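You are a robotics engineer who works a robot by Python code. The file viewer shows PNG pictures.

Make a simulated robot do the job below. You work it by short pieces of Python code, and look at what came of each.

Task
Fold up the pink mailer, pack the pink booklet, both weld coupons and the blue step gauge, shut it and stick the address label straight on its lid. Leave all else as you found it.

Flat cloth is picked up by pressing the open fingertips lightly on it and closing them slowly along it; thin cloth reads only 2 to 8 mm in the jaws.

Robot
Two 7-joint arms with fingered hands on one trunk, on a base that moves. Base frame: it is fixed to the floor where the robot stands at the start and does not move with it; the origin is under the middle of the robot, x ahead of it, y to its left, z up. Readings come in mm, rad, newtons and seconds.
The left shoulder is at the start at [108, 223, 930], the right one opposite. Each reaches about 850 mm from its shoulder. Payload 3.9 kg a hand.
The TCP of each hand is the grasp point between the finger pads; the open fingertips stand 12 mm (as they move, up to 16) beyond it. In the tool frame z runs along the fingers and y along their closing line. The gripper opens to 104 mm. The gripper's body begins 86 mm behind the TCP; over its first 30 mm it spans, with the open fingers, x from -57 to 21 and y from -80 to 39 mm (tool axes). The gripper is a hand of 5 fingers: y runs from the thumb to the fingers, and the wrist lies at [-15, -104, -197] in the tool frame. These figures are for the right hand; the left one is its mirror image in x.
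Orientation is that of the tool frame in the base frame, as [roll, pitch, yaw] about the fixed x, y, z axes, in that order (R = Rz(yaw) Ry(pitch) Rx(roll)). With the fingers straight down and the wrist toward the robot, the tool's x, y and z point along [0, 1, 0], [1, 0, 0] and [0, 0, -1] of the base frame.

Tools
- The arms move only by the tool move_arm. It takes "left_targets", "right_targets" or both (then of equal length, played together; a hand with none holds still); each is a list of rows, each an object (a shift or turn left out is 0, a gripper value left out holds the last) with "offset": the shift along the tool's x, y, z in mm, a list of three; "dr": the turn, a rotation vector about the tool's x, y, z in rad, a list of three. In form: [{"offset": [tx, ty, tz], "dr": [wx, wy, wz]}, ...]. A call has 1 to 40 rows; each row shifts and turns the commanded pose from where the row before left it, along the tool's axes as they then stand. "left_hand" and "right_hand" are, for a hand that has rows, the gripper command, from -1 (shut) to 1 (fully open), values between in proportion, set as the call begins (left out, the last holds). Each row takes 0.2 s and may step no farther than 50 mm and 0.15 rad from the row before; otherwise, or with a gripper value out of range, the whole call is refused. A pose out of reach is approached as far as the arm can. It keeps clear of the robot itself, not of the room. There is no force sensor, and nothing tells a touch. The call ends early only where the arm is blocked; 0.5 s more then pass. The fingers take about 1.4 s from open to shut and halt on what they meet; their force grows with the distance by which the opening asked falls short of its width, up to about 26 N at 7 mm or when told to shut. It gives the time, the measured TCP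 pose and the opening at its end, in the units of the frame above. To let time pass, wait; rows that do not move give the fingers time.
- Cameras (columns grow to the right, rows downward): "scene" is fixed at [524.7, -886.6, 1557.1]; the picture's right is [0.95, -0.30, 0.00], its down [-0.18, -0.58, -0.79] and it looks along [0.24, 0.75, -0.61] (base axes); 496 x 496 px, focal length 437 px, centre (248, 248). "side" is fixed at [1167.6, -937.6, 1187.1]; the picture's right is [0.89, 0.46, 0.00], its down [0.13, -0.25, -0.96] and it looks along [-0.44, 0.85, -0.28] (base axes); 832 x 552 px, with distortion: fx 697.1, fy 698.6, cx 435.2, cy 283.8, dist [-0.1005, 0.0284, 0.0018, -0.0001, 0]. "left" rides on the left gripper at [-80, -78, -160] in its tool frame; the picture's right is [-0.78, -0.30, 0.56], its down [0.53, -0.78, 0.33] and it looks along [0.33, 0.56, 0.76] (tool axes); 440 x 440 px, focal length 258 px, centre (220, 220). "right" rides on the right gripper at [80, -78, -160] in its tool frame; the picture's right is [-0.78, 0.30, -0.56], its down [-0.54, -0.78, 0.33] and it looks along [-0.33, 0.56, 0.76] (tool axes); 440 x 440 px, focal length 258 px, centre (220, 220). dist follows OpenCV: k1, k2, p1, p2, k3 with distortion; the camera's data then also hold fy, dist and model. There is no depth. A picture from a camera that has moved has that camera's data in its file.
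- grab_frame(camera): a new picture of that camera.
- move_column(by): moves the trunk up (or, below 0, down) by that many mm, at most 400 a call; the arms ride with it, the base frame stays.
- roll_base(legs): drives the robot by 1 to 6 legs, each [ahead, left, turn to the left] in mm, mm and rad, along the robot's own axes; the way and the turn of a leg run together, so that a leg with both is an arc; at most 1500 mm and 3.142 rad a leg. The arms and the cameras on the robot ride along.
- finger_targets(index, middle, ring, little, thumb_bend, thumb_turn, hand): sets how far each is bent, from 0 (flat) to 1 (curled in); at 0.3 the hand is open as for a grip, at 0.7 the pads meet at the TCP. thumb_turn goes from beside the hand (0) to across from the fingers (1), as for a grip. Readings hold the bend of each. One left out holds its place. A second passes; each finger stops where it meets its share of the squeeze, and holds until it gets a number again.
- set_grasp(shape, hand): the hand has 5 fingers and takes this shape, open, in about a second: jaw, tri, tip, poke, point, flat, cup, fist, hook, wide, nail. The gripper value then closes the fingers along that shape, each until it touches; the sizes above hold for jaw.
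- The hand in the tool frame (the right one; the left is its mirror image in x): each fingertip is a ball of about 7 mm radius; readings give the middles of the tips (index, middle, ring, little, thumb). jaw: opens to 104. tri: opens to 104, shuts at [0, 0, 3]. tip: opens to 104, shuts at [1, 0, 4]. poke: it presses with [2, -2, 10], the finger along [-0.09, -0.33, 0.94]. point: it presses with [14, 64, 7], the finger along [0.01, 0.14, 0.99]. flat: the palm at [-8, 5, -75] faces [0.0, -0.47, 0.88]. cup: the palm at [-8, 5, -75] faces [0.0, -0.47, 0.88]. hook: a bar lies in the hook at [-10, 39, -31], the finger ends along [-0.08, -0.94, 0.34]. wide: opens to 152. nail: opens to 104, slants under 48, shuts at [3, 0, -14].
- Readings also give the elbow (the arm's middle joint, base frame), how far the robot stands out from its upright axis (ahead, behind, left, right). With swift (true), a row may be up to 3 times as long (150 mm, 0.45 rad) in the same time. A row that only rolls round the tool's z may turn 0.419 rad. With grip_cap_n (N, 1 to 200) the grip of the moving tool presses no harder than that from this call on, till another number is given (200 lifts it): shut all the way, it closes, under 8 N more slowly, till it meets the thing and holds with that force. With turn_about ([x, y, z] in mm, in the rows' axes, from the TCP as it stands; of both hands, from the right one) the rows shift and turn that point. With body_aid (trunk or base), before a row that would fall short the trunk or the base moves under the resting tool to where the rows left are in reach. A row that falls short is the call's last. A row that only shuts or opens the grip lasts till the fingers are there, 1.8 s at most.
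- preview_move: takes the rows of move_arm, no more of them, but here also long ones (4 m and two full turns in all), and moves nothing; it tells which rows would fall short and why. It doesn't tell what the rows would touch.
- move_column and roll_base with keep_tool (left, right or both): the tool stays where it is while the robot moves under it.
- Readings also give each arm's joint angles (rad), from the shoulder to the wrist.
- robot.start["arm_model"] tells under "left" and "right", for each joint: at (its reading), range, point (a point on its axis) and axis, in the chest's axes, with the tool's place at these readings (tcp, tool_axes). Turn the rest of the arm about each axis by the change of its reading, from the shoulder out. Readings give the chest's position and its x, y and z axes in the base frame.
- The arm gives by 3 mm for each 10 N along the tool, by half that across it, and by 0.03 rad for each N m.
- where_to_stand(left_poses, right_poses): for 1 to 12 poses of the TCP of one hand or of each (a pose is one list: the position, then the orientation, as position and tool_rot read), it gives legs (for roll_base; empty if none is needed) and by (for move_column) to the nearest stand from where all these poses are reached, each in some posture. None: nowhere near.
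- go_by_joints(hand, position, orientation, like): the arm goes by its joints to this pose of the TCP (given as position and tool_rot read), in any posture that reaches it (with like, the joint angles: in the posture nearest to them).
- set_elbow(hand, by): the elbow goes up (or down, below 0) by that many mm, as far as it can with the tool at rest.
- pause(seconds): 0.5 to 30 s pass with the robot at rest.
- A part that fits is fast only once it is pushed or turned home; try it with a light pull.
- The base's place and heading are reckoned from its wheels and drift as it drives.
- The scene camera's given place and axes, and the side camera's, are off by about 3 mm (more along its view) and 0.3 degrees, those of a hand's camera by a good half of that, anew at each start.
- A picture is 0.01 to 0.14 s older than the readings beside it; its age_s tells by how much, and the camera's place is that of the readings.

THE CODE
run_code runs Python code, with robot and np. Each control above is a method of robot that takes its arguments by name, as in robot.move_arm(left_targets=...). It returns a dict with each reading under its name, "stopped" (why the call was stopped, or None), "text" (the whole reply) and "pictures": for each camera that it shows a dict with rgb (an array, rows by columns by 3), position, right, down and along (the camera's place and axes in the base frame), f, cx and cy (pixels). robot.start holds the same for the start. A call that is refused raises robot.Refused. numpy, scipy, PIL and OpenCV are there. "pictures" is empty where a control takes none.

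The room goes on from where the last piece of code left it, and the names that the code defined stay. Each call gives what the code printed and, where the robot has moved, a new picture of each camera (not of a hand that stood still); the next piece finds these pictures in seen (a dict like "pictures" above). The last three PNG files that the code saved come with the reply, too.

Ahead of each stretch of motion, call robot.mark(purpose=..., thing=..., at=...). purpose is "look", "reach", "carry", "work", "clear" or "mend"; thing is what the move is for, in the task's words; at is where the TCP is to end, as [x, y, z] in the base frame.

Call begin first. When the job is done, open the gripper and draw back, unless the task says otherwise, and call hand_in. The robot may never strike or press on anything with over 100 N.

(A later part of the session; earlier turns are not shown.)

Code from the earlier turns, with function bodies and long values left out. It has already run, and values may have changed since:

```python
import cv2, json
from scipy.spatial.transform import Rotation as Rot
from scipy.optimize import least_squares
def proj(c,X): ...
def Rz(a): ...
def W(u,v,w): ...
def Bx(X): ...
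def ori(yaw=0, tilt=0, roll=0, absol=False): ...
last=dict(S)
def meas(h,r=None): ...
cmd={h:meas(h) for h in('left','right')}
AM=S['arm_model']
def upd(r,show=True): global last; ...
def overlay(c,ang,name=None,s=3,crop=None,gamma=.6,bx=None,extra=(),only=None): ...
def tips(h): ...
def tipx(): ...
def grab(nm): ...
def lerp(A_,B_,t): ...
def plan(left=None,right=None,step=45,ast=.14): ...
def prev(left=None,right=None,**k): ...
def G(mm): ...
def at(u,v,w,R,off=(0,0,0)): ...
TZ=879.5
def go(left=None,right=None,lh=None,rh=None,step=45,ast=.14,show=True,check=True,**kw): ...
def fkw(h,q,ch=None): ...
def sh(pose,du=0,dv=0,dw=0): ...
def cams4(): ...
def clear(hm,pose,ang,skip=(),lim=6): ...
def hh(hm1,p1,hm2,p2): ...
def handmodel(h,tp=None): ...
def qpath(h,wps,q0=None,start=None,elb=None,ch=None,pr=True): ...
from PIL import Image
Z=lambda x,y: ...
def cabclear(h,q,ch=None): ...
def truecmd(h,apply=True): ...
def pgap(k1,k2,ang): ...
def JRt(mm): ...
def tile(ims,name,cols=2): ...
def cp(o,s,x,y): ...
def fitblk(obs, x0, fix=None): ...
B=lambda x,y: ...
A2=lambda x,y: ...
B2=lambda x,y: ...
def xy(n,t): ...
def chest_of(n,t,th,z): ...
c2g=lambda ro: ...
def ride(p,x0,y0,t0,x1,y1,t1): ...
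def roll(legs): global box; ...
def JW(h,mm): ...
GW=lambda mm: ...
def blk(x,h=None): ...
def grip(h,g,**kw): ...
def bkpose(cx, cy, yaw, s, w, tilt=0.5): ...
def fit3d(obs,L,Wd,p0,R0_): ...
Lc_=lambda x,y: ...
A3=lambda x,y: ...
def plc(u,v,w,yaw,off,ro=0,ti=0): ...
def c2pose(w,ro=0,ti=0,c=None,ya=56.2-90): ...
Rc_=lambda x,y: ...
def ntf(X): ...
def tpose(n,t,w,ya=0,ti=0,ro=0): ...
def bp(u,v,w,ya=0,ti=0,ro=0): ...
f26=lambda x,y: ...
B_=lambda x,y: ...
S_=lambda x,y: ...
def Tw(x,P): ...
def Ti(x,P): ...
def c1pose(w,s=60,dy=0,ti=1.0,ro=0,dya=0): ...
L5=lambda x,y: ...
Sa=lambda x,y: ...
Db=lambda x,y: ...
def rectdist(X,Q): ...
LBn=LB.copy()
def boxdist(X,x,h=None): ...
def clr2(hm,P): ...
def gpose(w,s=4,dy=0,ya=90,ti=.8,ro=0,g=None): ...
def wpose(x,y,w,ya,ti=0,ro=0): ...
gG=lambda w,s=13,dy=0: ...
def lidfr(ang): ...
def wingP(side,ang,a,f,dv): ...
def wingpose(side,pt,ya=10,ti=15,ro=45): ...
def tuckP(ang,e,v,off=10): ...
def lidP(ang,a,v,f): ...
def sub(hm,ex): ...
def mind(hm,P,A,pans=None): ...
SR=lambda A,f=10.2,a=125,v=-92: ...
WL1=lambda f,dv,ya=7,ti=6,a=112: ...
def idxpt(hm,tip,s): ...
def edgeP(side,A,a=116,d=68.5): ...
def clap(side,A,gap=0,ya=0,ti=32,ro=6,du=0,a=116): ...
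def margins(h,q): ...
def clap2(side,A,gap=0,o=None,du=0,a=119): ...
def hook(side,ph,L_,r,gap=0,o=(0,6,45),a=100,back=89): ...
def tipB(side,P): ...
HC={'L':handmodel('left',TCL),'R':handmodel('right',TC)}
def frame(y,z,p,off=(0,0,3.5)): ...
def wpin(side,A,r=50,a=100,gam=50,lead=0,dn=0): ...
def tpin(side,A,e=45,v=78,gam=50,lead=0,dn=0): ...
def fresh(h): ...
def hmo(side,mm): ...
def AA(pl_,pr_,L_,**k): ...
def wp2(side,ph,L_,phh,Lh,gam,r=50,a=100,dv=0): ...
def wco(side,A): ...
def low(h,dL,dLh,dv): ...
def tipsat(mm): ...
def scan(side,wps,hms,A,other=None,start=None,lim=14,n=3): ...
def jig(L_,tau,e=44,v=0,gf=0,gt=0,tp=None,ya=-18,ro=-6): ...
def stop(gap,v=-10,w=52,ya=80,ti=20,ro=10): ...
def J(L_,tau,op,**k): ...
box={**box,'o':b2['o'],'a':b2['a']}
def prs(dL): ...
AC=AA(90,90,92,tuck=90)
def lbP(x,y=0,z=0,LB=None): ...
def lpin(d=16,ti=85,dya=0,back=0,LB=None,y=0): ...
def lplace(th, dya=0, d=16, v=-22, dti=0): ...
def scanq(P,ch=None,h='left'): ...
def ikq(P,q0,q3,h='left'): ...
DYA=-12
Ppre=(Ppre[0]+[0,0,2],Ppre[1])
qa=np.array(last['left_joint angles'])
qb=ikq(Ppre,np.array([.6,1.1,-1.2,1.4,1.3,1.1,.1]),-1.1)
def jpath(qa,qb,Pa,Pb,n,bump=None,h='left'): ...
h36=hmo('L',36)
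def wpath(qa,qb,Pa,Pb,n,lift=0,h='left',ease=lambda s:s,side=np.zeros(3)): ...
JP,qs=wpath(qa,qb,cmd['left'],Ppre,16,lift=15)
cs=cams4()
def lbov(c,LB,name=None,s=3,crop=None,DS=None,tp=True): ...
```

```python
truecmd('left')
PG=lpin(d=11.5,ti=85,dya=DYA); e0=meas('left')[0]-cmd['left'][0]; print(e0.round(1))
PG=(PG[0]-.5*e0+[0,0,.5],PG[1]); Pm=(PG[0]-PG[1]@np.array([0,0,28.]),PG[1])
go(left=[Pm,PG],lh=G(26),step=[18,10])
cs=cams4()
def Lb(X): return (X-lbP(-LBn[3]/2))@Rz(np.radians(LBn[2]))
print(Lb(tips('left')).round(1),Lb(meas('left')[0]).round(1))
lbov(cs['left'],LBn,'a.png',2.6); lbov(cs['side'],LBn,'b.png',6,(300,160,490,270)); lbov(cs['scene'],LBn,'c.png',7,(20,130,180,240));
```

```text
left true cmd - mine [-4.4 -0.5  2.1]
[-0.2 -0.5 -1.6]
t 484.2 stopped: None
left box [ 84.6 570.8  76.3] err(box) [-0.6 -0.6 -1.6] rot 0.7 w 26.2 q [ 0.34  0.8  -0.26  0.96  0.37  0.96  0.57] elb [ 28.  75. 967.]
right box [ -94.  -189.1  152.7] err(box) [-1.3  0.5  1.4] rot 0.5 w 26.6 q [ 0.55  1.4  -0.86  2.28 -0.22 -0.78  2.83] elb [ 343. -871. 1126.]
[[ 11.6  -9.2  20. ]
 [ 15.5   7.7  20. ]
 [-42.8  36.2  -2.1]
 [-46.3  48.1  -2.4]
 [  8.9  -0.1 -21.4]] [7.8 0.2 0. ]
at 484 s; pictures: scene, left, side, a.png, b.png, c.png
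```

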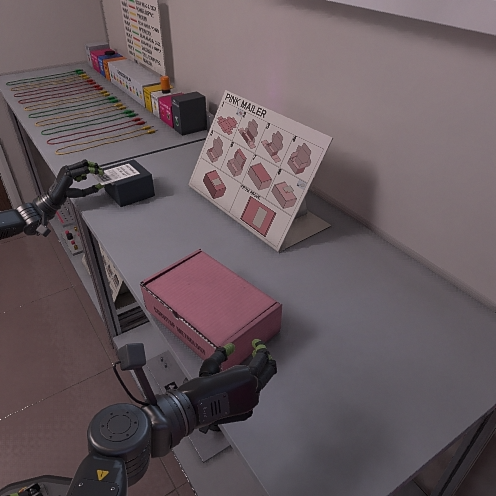

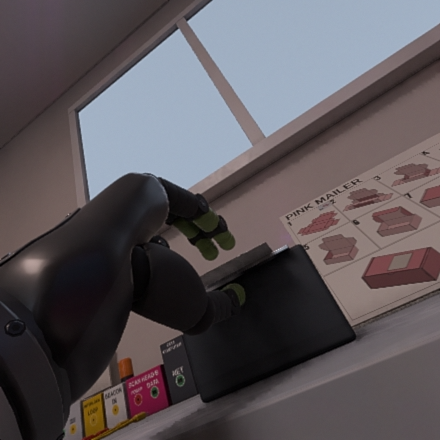

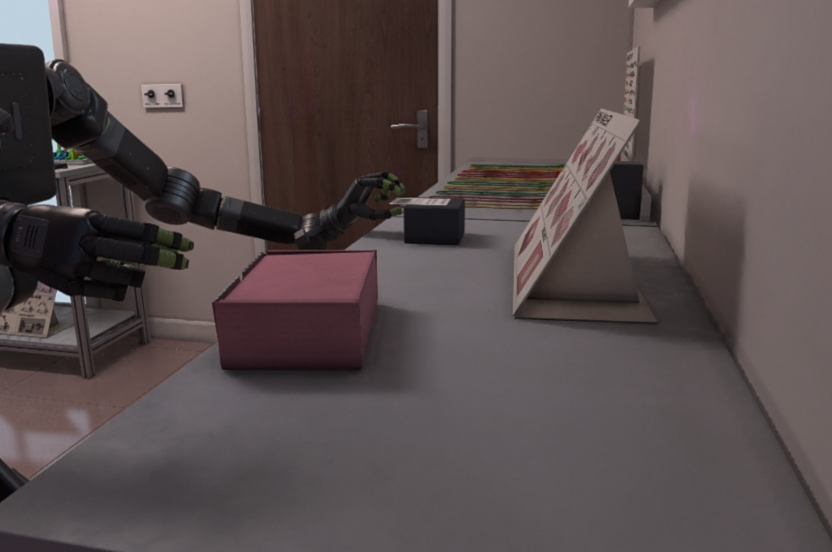

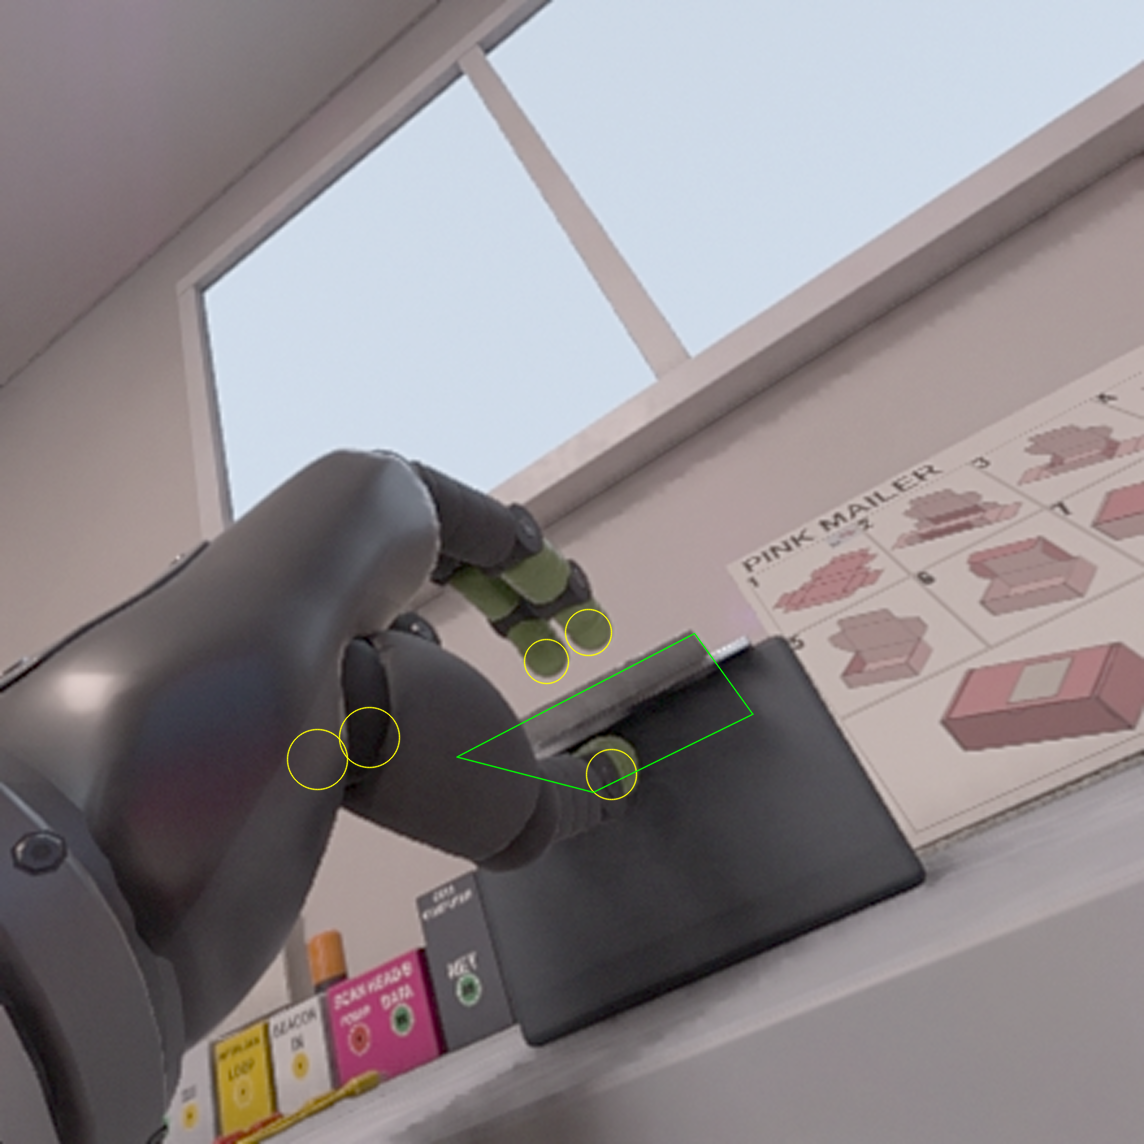

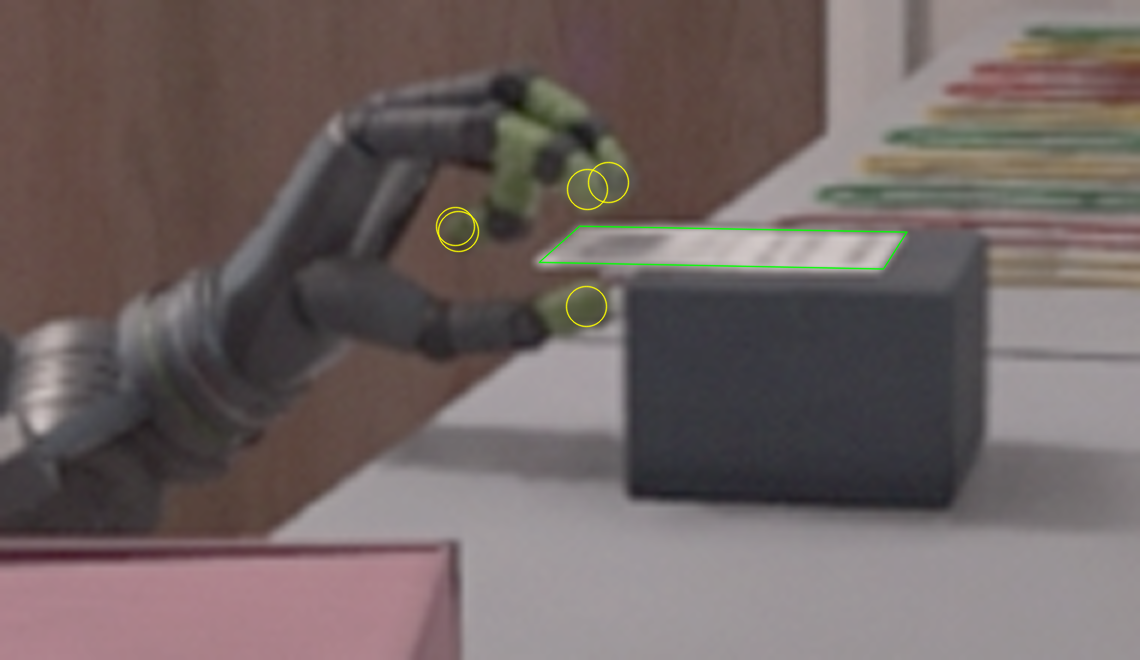

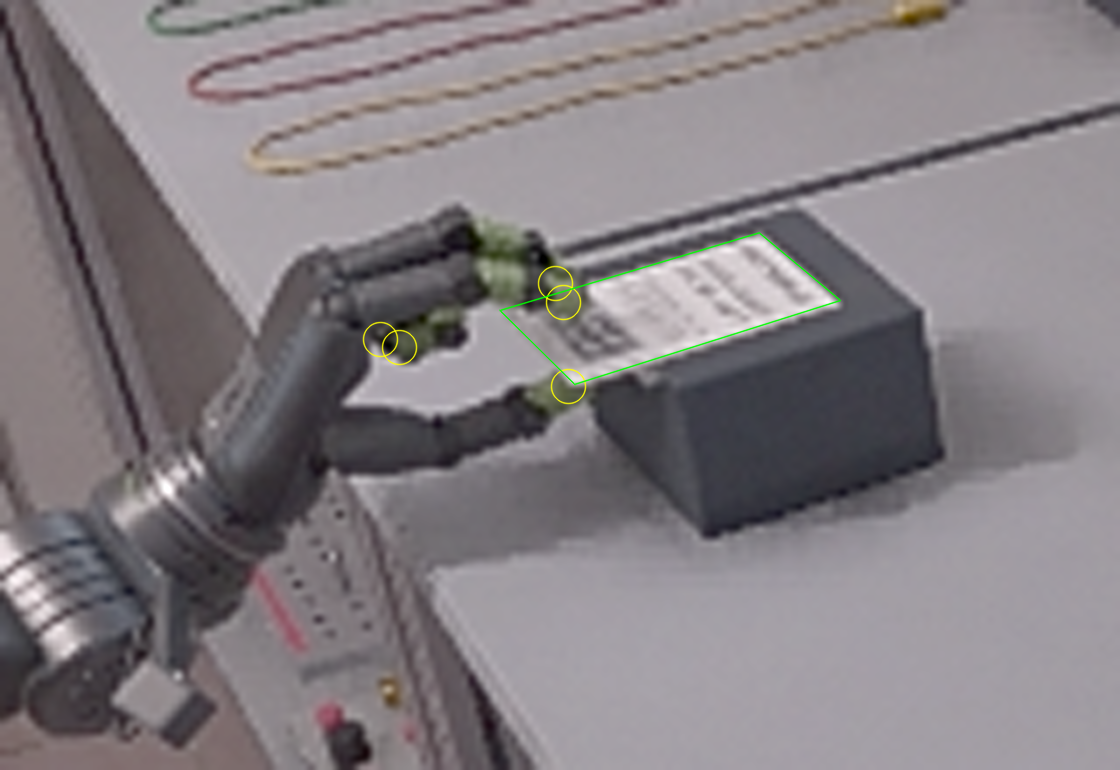

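```python
lx=Rz(np.radians(LBn[2]))@np.array([1.,0,0])
P=(cmd['left'][0]+1.5*lx+[0,0,.5],cmd['left'][1])
go(left=[P],lh=-1,show=False,grip_cap_n=200)
upd(robot.move_arm(left_targets=[{'offset':[0,0,0]}]*3)); print(Lb(tips('left')).round(1),last['left_bend'])
c0=grab('left'); PG0=meas('left')
P1=(P[0]-5*lx+[0,0,8],P[1]); P2=(P[0]-10*lx+[0,0,18],P[1])
robot.mark(purpose='carry',thing='address label',at=[float(x) for x in lplace(25,DYA)[0]])
go(left=[P1,P2],step=4)
cs=cams4()
print(Lb(tips('left')).round(1))
lbov(cs['left'],LBn,'a.png',2.6); lbov(cs['side'],LBn,'b.png',6,(300,160,490,270)); lbov(cs['scene'],LBn,'c.png',7,(20,130,180,240));
```

```text
t 486.3 stopped: None
left box [ 87.3 571.1  77.9] err(box) [ 0.6 -0.1 -0.5] rot 0.6 w 0.0 q [ 0.35  0.8  -0.26  0.96  0.37  0.96  0.58] elb [ 32.  78. 964.]
right box [ -94.  -189.3  152.7] err(box) [-1.3  0.3  1.4] rot 0.5 w 26.6 q [ 0.55  1.4  -0.86  2.28 -0.22 -0.78  2.83] elb [ 343. -871. 1126.]
[[ 12.3  -8.9   3.2]
 [ 15.1   8.7   3.4]
 [-45.5  38.1  -0.3]
 [-48.2  49.5  -1.1]
 [ 12.8   0.5  -5.6]] [0.7, 0.71, 1.0, 1.0, 0.7, 1.0]
t 488.0 stopped: None
left box [ 77.1 573.8  95.5] err(box) [ 0.3  1.4 -0.9] rot 0.7 w 0.0 q [ 0.28  0.84 -0.21  1.08  0.4   0.9   0.56] elb [  9.  80. 974.]
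right box [ -94.1 -189.   152.8] err(box) [-1.4  0.6  1.5] rot 0.5 w 26.6 q [ 0.55  1.4  -0.86  2.28 -0.22 -0.78  2.83] elb [ 343. -871. 1126.]
[[  1.8  -7.2  19.8]
 [  4.5  10.7  21.8]
 [-58.6  40.3  20.5]
 [-61.8  52.6  20.1]
 [  1.4   3.   11.7]]
at 488 s; pictures: scene, left, side, a.png, b.png, c.png
```

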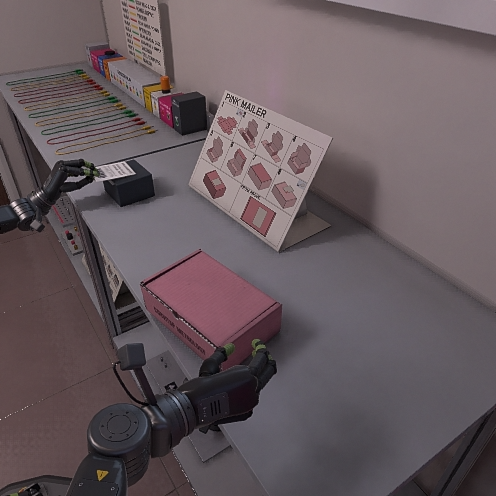

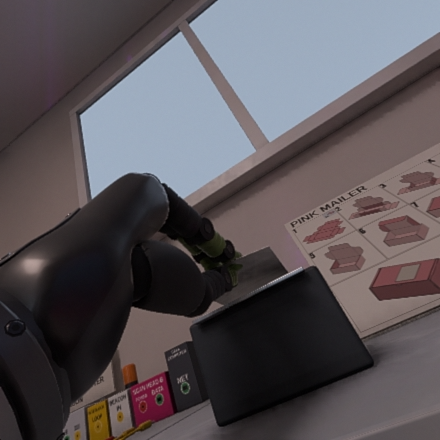

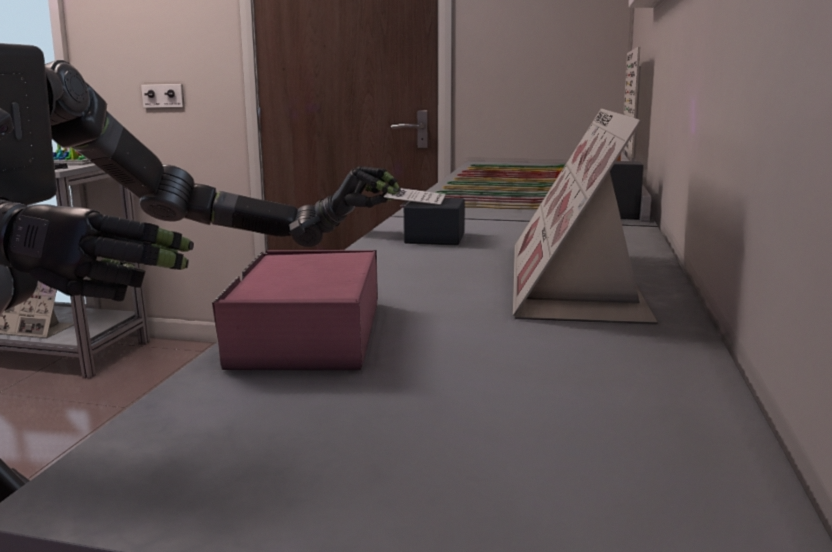

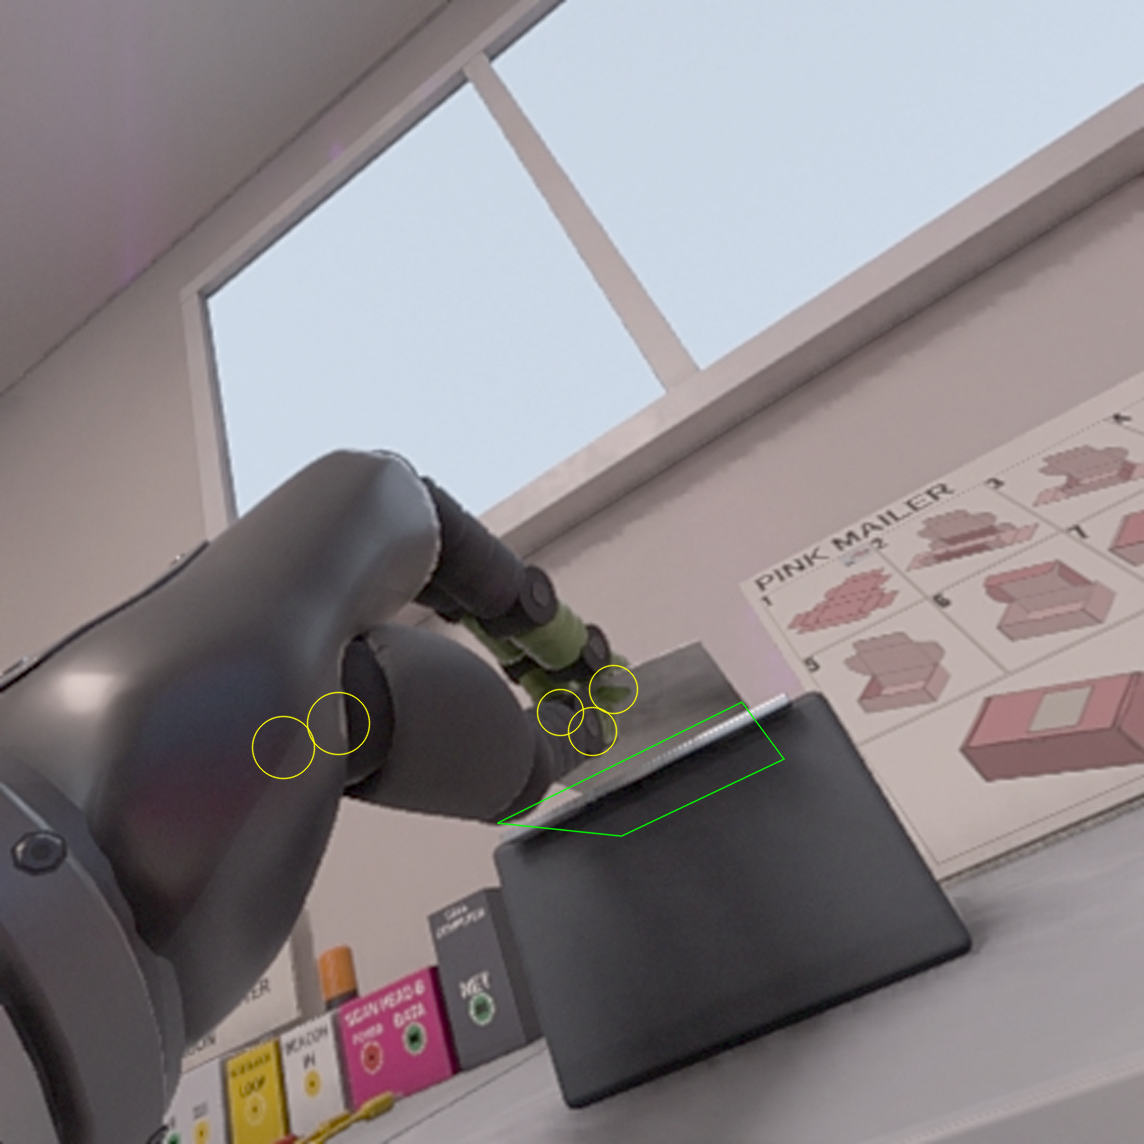

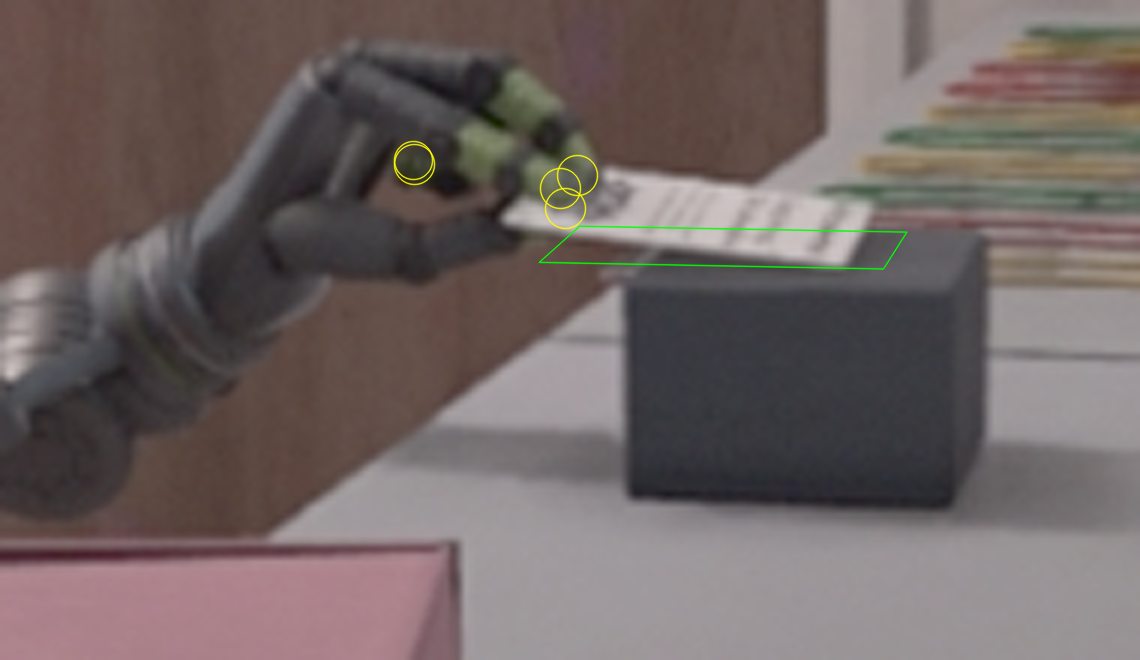

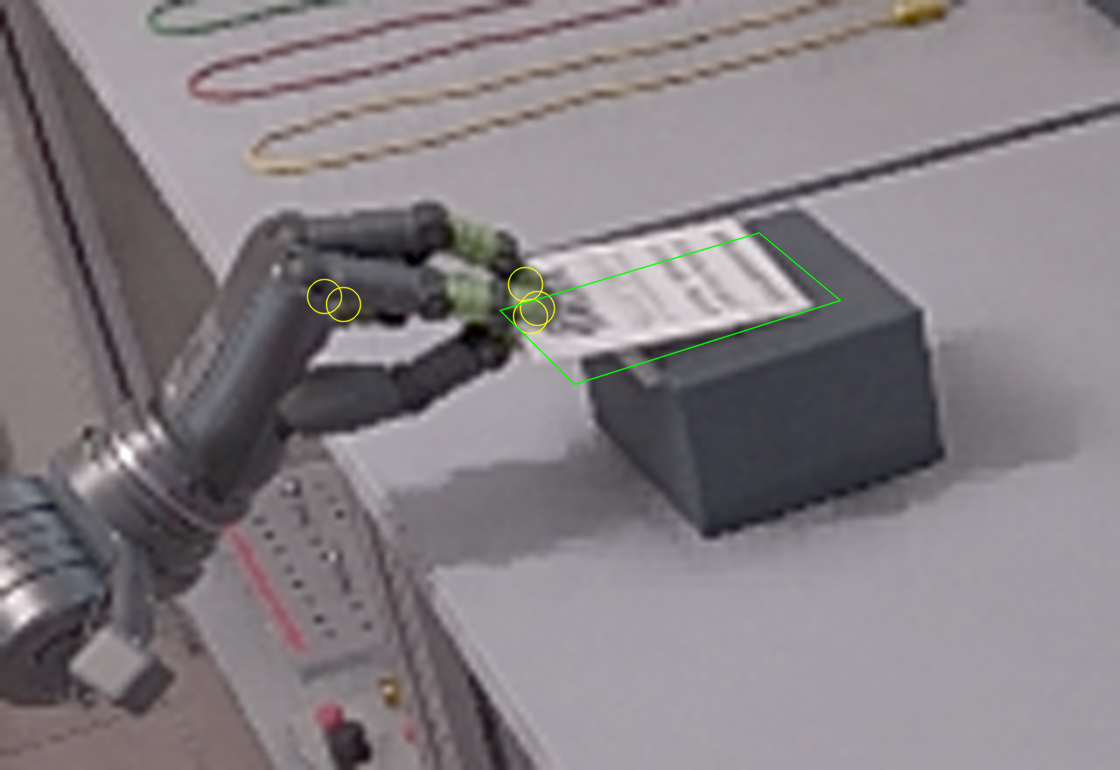

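```python
src=np.float32([(2,320),(210,177),(303,310),(82,466)]); dst=np.float32([(79,121),(79,-121),(-79,-121),(-79,121)])
Hm=cv2.getPerspectiveTransform(src,dst); Lc=cv2.perspectiveTransform(np.float32([[(100,281),(163,236),(232,333),(165,380)]]),Hm)[0]; print(Lc.round(1),Lc.mean(0))
# label pose in the hand from fixed + hand cameras
def pxs(o,s,x,y): return np.array([o[0]+x/s-.5,o[1]+y/s-.5])
CO=np.array([(-1,-1),(1,-1),(1,1),(-1,1)])*[114.5/2,76/2]
def lcorn(Lp): return np.c_[CO,np.zeros(4)]@Lp[1].T+Lp[0]
def fitlab(cs,obs,Lp):
    def un(x): return Lp[0]+x[:3],Lp[1]@Rot.from_rotvec(x[3:]/60).as_matrix()
    f=lambda x:np.concatenate([proj(cs[n],lcorn(un(x))[i][None])[0]-uv for n,i,uv in obs])
    s=least_squares(f,np.zeros(6)); print('res',s.fun.round(1)); return un(s.x)
obs=[('side',0,pxs((300,160),6,500,225)),('side',1,pxs((300,160),6,846,266)),('side',2,pxs((300,160),6,874,202)),
     ('scene',0,pxs((20,130),7,545,365)),('scene',1,pxs((20,130),7,813,308)),('scene',2,pxs((20,130),7,733,221)),('left',0,pxs((0,0),2.6,699,642))]
Lp=fitlab(cs,obs,(lbP(-10,0,12),Rz(np.radians(LBn[2]))))
pm,Rm=meas('left'); LH=(Rm.T@(Lp[0]-pm),Rm.T@Lp[1]); print(LH[0].round(1),LH[1].round(3),np.degrees(Rot.from_matrix(Lp[1]).as_euler('xyz')).round(1))
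def lhold(th,u=0,v=-20,dz=0,yaw=0,LH_=None,roll=0):
    # hand pose that puts the label nose-down by th with its far edge dz above the lid, at u+57
    h=LH_ or LH; RL=Rz(box['a']+np.radians(yaw))@Rot.from_euler('y',np.radians(th)).as_matrix()@Rot.from_euler('x',np.radians(roll)).as_matrix()
    c=W(u+57.25,v,78.7+dz)-RL@np.array([57.25,0,0]); R=RL@h[1].T; return c-R@h[0],R
Q=lhold(16,dz=25); P0=cmd['left']; P1=(P0[0]-12*lx+[0,0,35],P0[1]); P1=sh(P1,0,-25,0)
M=lerp(P1,Q,.55); M=(M[0]+[0,0,18],lerp(P1,Q,.45)[1])
wl=[P1,M,Q]; hLc=handmodel('left')
q,_=qpath('left',wl+[lhold(16)]); prev(left=wl+[lhold(16)],step=35)
cur=P0
for w in wl:
    for s_ in (.25,.5,.75,1):
        P=lerp(cur,w,s_); LC=Bx(lcorn((P[0]+P[1]@LH[0],P[1]@LH[1]))); print(Bx(P[0]).round(),'lab low',LC[:,2].min().round(),clear(hLc,P,AC,lim=30,skip=('ftL','ftR','wingL','wingR','btL','btR')),clr2(hLc,P)['disp'])
    cur=w
```

```text
[[ 55.1  22.2]
 [ 56.4 -51.4]
 [-58.8 -55.6]
 [-58.7  18.5]] [ -1.4712658 -16.551352 ]
res [ 0.4 -1.5 -0.5 -0.1  0.2  0.2 -1.5 -1.  -0.3 -0.  -0.1 -0.3  0.7  0.6]
[ 7.3 -2.9 45.7] [[ 0.18   0.98  -0.088]
 [-0.038  0.096  0.995]
 [ 0.983 -0.176  0.054]] [ 6.9  7.1 19.6]
0 [ 0.19  0.91 -0.19  1.3   0.54  0.77  0.46] elb [-19.  85. 980.] j4 1.21 e0
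1 [ 0.23  0.45 -0.53  1.94  1.56  0.55 -1.2 ] elb [ 45. -21. 889.] j4 0.58 e0
2 [ 0.38 -0.2  -0.9   1.5   1.42  0.93 -1.49] elb [ 164. -205.  884.] j2 0.20 e0
3 [ 0.37 -0.19 -0.91  1.44  1.36  0.95 -1.39] elb [ 159. -204.  882.] j2 0.21 e0
21 rows: every row is in reach
left fingertips at the last pose, as now bent (base frame): [[629.0, -308.0, 985.0], [622.0, -291.0, 985.0], [553.0, -298.0, 990.0], [544.0, -289.0, 989.0], [623.0, -301.0, 977.0]]
[ 74. 567. 105.] lab low 87.0 {} (31, 'thumb3')
[ 71. 561. 114.] lab low 96.0 {} (38, 'thumb3')
[ 68. 555. 123.] lab low 104.0 {} (45, 'thumb3')
[ 65. 549. 131.] lab low 113.0 {} (53, 'thumb3')
[ 50. 471. 136.] lab low 117.0 {} (76, 'thumb3')
[ 35. 393. 141.] lab low 120.0 {} (134, 'little1')
[ 21. 315. 146.] lab low 124.0 {} (196, 'little1')
[  6. 237. 150.] lab low 127.0 {} (268, 'little1')
[ -6. 173. 146.] lab low 122.0 {} (327, 'little1')
[-18. 109. 142.] lab low 116.0 {} (388, 'palm')
[-30.  45. 138.] lab low 110.0 {'front': (29.1, 'thumb1')} (450, 'palm')
[-42. -19. 133.] lab low 104.0 {'front': (28.7, 'thumb1')} (513, 'palm')
at 488 s; pictures: scene, side
```

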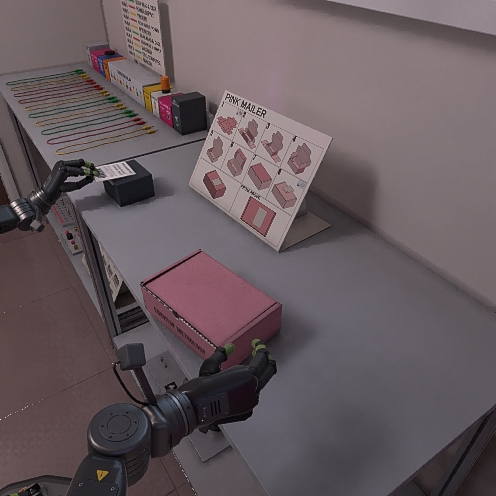

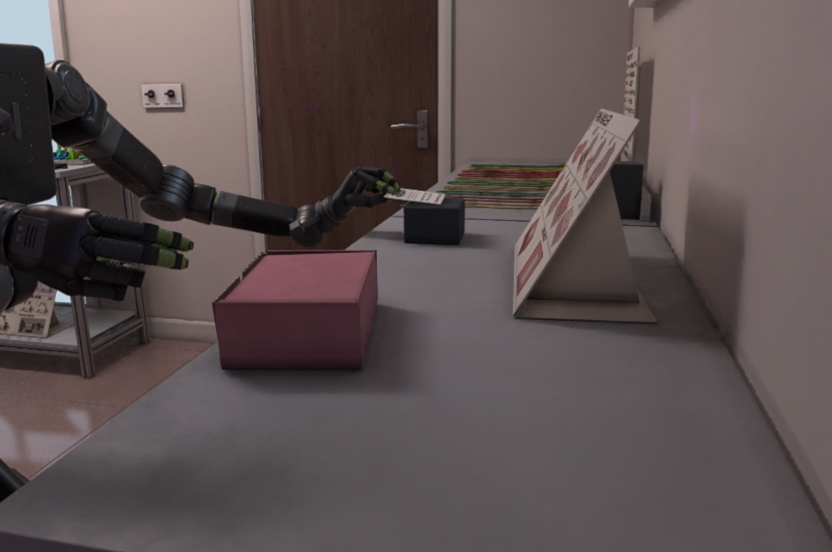

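```python
hRc=HC['R']
def rp(u,v,dz,ya=55,ti=5,ro=0): return at(u,v,78.7+8.5+dz,ori(ya,ti,ro),(0,0,3.3))
for ya,ti in((40,0),(55,5),(70,10),(55,15)):
    P=rp(45,-19,3,ya,ti); print(ya,ti,hh(hRc,P,hLc,lhold(16,v=-19)),[t for t in scanq(P,h='right') if abs(t[2]+.8)<.5])
```

```text
40 0 (49, 'thumb1', 'middle2') [(1.4, 0.5, -1.2, 1.2, -1.8, 1.1, 3.0), (1.4, 0.5, -1.2, 1.2, 1.4, -1.1, -0.1), (1.2, 0.4, -0.8, 1.2, -2.0, 1.3, 2.9), (1.2, 0.4, -0.8, 1.2, 1.1, -1.3, -0.2), (1.0, 0.2, -0.4, 1.2, -2.4, 1.5, 2.8), (1.0, 0.2, -0.4, 1.2, 0.8, -1.5, -0.4)]
55 5 (52, 'thumb2', 'index3') [(1.4, 0.5, -1.2, 1.1, -1.5, 1.1, 2.6), (1.4, 0.5, -1.2, 1.1, 1.6, -1.1, -0.6), (1.2, 0.4, -0.8, 1.1, -1.8, 1.3, 2.6), (1.2, 0.4, -0.8, 1.1, 1.3, -1.3, -0.6), (1.1, 0.2, -0.4, 1.1, -2.1, 1.5, 2.5), (1.1, 0.2, -0.4, 1.1, 1.0, -1.5, -0.7)]
70 10 (57, 'thumb2', 'index3') [(1.4, 0.4, -1.2, 0.9, -1.2, 1.2, 2.1), (1.4, 0.5, -1.2, 0.9, 1.9, -1.2, -1.0), (1.2, 0.4, -0.8, 0.9, -1.6, 1.4, 2.2), (1.2, 0.4, -0.8, 0.9, 1.6, -1.4, -1.0), (1.1, 0.2, -0.4, 0.9, -1.9, 1.5, 2.1), (1.1, 0.2, -0.4, 0.9, 1.2, -1.5, -1.0)]
55 15 (47, 'thumb1', 'index3') [(1.3, 0.6, -1.2, 1.2, -1.4, 0.9, 2.5), (1.3, 0.6, -1.2, 1.2, 1.8, -0.9, -0.7), (1.1, 0.5, -0.8, 1.2, -1.7, 1.1, 2.5), (1.1, 0.5, -0.8, 1.2, 1.5, -1.1, -0.6), (1.0, 0.3, -0.4, 1.2, -2.0, 1.4, 2.4), (1.0, 0.3, -0.4, 1.2, 1.2, -1.4, -0.7)]
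at 488 s; pictures: none, as the robot has not moved
```

```python
Q=lhold(16,dz=22,v=-19); P0=cmd['left']; P1=sh((P0[0]-12*lx+[0,0,35],P0[1]),0,-25,0)
M=lerp(P1,Q,.55); M=(M[0]+[0,0,18],lerp(P1,Q,.45)[1])
WLp=plan(left=[P1,M,Q],step=[22,38,32])['left']; print(len(WLp))
RP=rp(42,-92,42,48,5); qa=np.array(last['right_joint angles']); qb=ikq(RP,np.array([1.2,.5,-.8,1.3,1.2,-1.2,-.3]),-.85,'right'); print(qb.round(2))
WRp,qs=wpath(qa,qb,cmd['right'],RP,len(WLp),lift=12,h='right',side=Rz(box['a'])@np.array([0,-25.,0]))
for a_,b_,q in zip(WLp,WRp,qs): print(Bx(a_[0]).round(),Bx(b_[0]).round(),q.round(1),hh(hLc,a_,hRc,b_),clear(hRc,b_,AC,lim=35,skip=('ftL','ftR','wingL','wingR','btL','btR')),cabclear('right',q))
prev(left=WLp,right=WRp,step=45,ast=.15);
```

```text
20
[ 1.28  0.55 -0.85  1.18  1.44 -1.29 -0.52]
[ 71. 561. 114.] [ -86. -189.  152.] [ 0.6  1.4 -0.9  2.3 -0.1 -0.8  2.7] (692, 'cam', 'thumb3') {} (173, 133)
[ 65. 549. 131.] [ -79. -188.  153.] [ 0.6  1.3 -0.9  2.3 -0.1 -0.8  2.5] (676, 'cam', 'cam') {} (172, 132)
[ 58. 514. 133.] [ -73. -186.  154.] [ 0.7  1.3 -0.9  2.2  0.  -0.9  2.3] (629, 'cam', 'cam') {} (169, 131)
[ 52. 480. 135.] [ -66. -185.  155.] [ 0.7  1.3 -0.9  2.2  0.1 -0.9  2.2] (582, 'cam', 'cam') {} (165, 132)
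[ 45. 445. 137.] [ -59. -183.  155.] [ 0.8  1.2 -0.9  2.2  0.2 -0.9  2. ] (537, 'cam', 'cam') {} (161, 134)
[ 39. 410. 139.] [ -52. -181.  155.] [ 0.8  1.2 -0.9  2.2  0.3 -0.9  1.8] (493, 'cam', 'cam') {} (158, 136)
[ 32. 376. 141.] [ -46. -178.  155.] [ 0.9  1.2 -0.9  2.1  0.4 -1.   1.7] (450, 'cam', 'cam') {} (156, 140)
[ 26. 341. 143.] [ -39. -174.  155.] [ 0.9  1.1 -0.9  2.1  0.4 -1.   1.5] (409, 'cam', 'cam') {} (155, 145)
[ 19. 306. 145.] [ -32. -170.  155.] [ 0.9  1.1 -0.9  2.1  0.5 -1.   1.3] (369, 'cam', 'cam') {} (155, 151)
[ 13. 272. 147.] [ -25. -166.  154.] [ 1.   1.  -0.9  2.   0.6 -1.   1.2] (331, 'cam', 'cam') {} (156, 158)
[  6. 237. 149.] [ -19. -161.  153.] [ 1.   1.  -0.9  2.   0.7 -1.1  1. ] (296, 'cam', 'cam') {} (158, 166)
[  1. 209. 147.] [ -12. -155.  151.] [ 1.1  1.  -0.9  1.9  0.8 -1.1  0.8] (270, 'cam', 'cam') {} (161, 176)
[ -5. 181. 145.] [  -5. -149.  150.] [ 1.1  0.9 -0.9  1.8  0.9 -1.1  0.7] (248, 'cam', 'cam') {} (165, 186)
[-10. 152. 143.] [   1. -142.  148.] [ 1.1  0.9 -0.9  1.8  0.9 -1.1  0.5] (229, 'cam', 'cam') {} (170, 197)
[-15. 124. 141.] [   8. -134.  146.] [ 1.2  0.8 -0.9  1.7  1.  -1.2  0.3] (207, 'palm', 'cam') {} (177, 209)
[-21.  95. 139.] [  15. -126.  143.] [ 1.2  0.8 -0.9  1.6  1.1 -1.2  0.2] (183, 'palm', 'cam') {} (185, 222)
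[-26.  67. 136.] [  22. -118.  141.] [ 1.2  0.7 -0.9  1.5  1.2 -1.2 -0. ] (154, 'index3', 'index2') {} (194, 236)
[-31.  39. 134.] [  28. -110.  138.] [ 1.2  0.7 -0.9  1.4  1.3 -1.2 -0.2] (124, 'index3', 'index2') {} (205, 251)
[-37.  10. 132.] [  35. -101.  135.] [ 1.3  0.6 -0.9  1.3  1.4 -1.3 -0.3] (99, 'index3', 'index2') {} (216, 266)
[-42. -18. 130.] [ 42. -92. 132.] [ 1.3  0.6 -0.9  1.2  1.4 -1.3 -0.5] (83, 'index3', 'index3') {} (229, 282)
20 rows: every row is in reach
left fingertips at the last pose, as now bent (base frame): [[629.0, -307.0, 1008.0], [622.0, -290.0, 1008.0], [552.0, -298.0, 1012.0], [543.0, -288.0, 1011.0], [622.0, -300.0, 999.0]]
right fingertips at the last pose, as now bent (base frame): [[720.0, -307.0, 1010.0], [737.0, -312.0, 1010.0], [745.0, -347.0, 1067.0], [756.0, -351.0, 1073.0], [719.0, -350.0, 1008.0]]
at 488 s; pictures: scene, side
```

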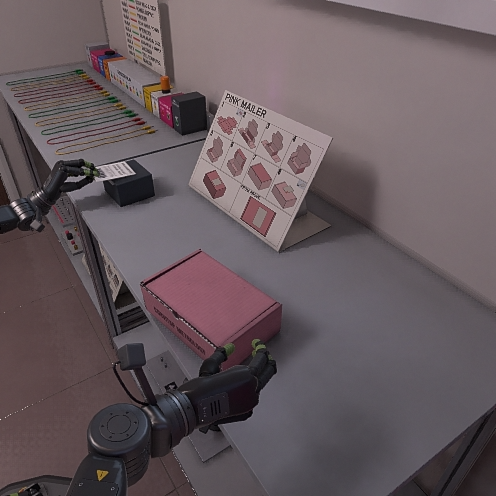

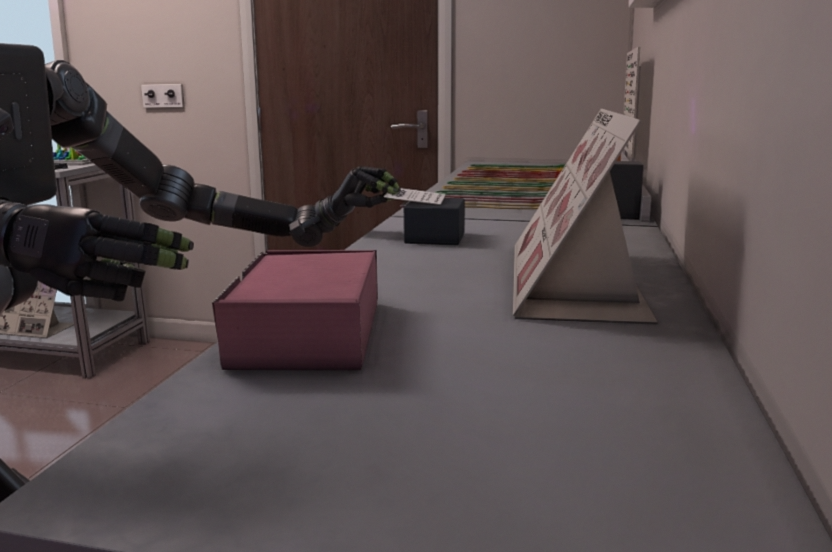

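```python
robot.mark(purpose='carry',thing='address label',at=[float(x) for x in lhold(16,v=-19)[0]])
go(left=WLp,right=WRp,rh=G(3),step=45,ast=.15)
cs=cams4()
def lnow(): 
    p,R=meas('left'); return p+R@LH[0],R@LH[1]
def lov(c,Lp,name,s,crop=None,bxm=True,tp=True):
    im=overlay(c,AC if bxm else None,None,s,crop,extra=tipx() if tp else (),only=('front','back','rimL','rimR','outR','outL')); x0,y0=(crop or (0,0))[:2]
    if Lp is not None:
        uv=(proj(c,lcorn(Lp))-[x0,y0]+.5)*s; cv2.polylines(im,[np.round(uv*8).astype(np.int32)],True,(0,255,255),1,cv2.LINE_AA,3)
    Image.fromarray(im).save(name)
lov(cs['right'],lnow(),'a.png',2.6); lov(cs['side'],lnow(),'b.png',6,(190,200,400,380)); lov(cs['scene'],lnow(),'c.png',7,(120,220,300,380))
```

```text
t 494.9 stopped: None
left box [-35.3 -20.9 127.1] err(box) [ 6.8 -3.  -3.2] rot 0.8 w 0.0 q [ 0.74 -0.02 -1.35  1.48  1.84  1.37 -1.44] elb [ 240. -118.  935.]
right box [ 42.4 -93.5 132.6] err(box) [ 0.6 -1.3  0.1] rot 0.5 w 3.1 q [ 1.42  0.65 -1.15  1.21  1.66 -1.14 -0.5 ] elb [ 501. -665. 1136.]
at 495 s; pictures: scene, right, left, side, a.png, b.png, c.png
```

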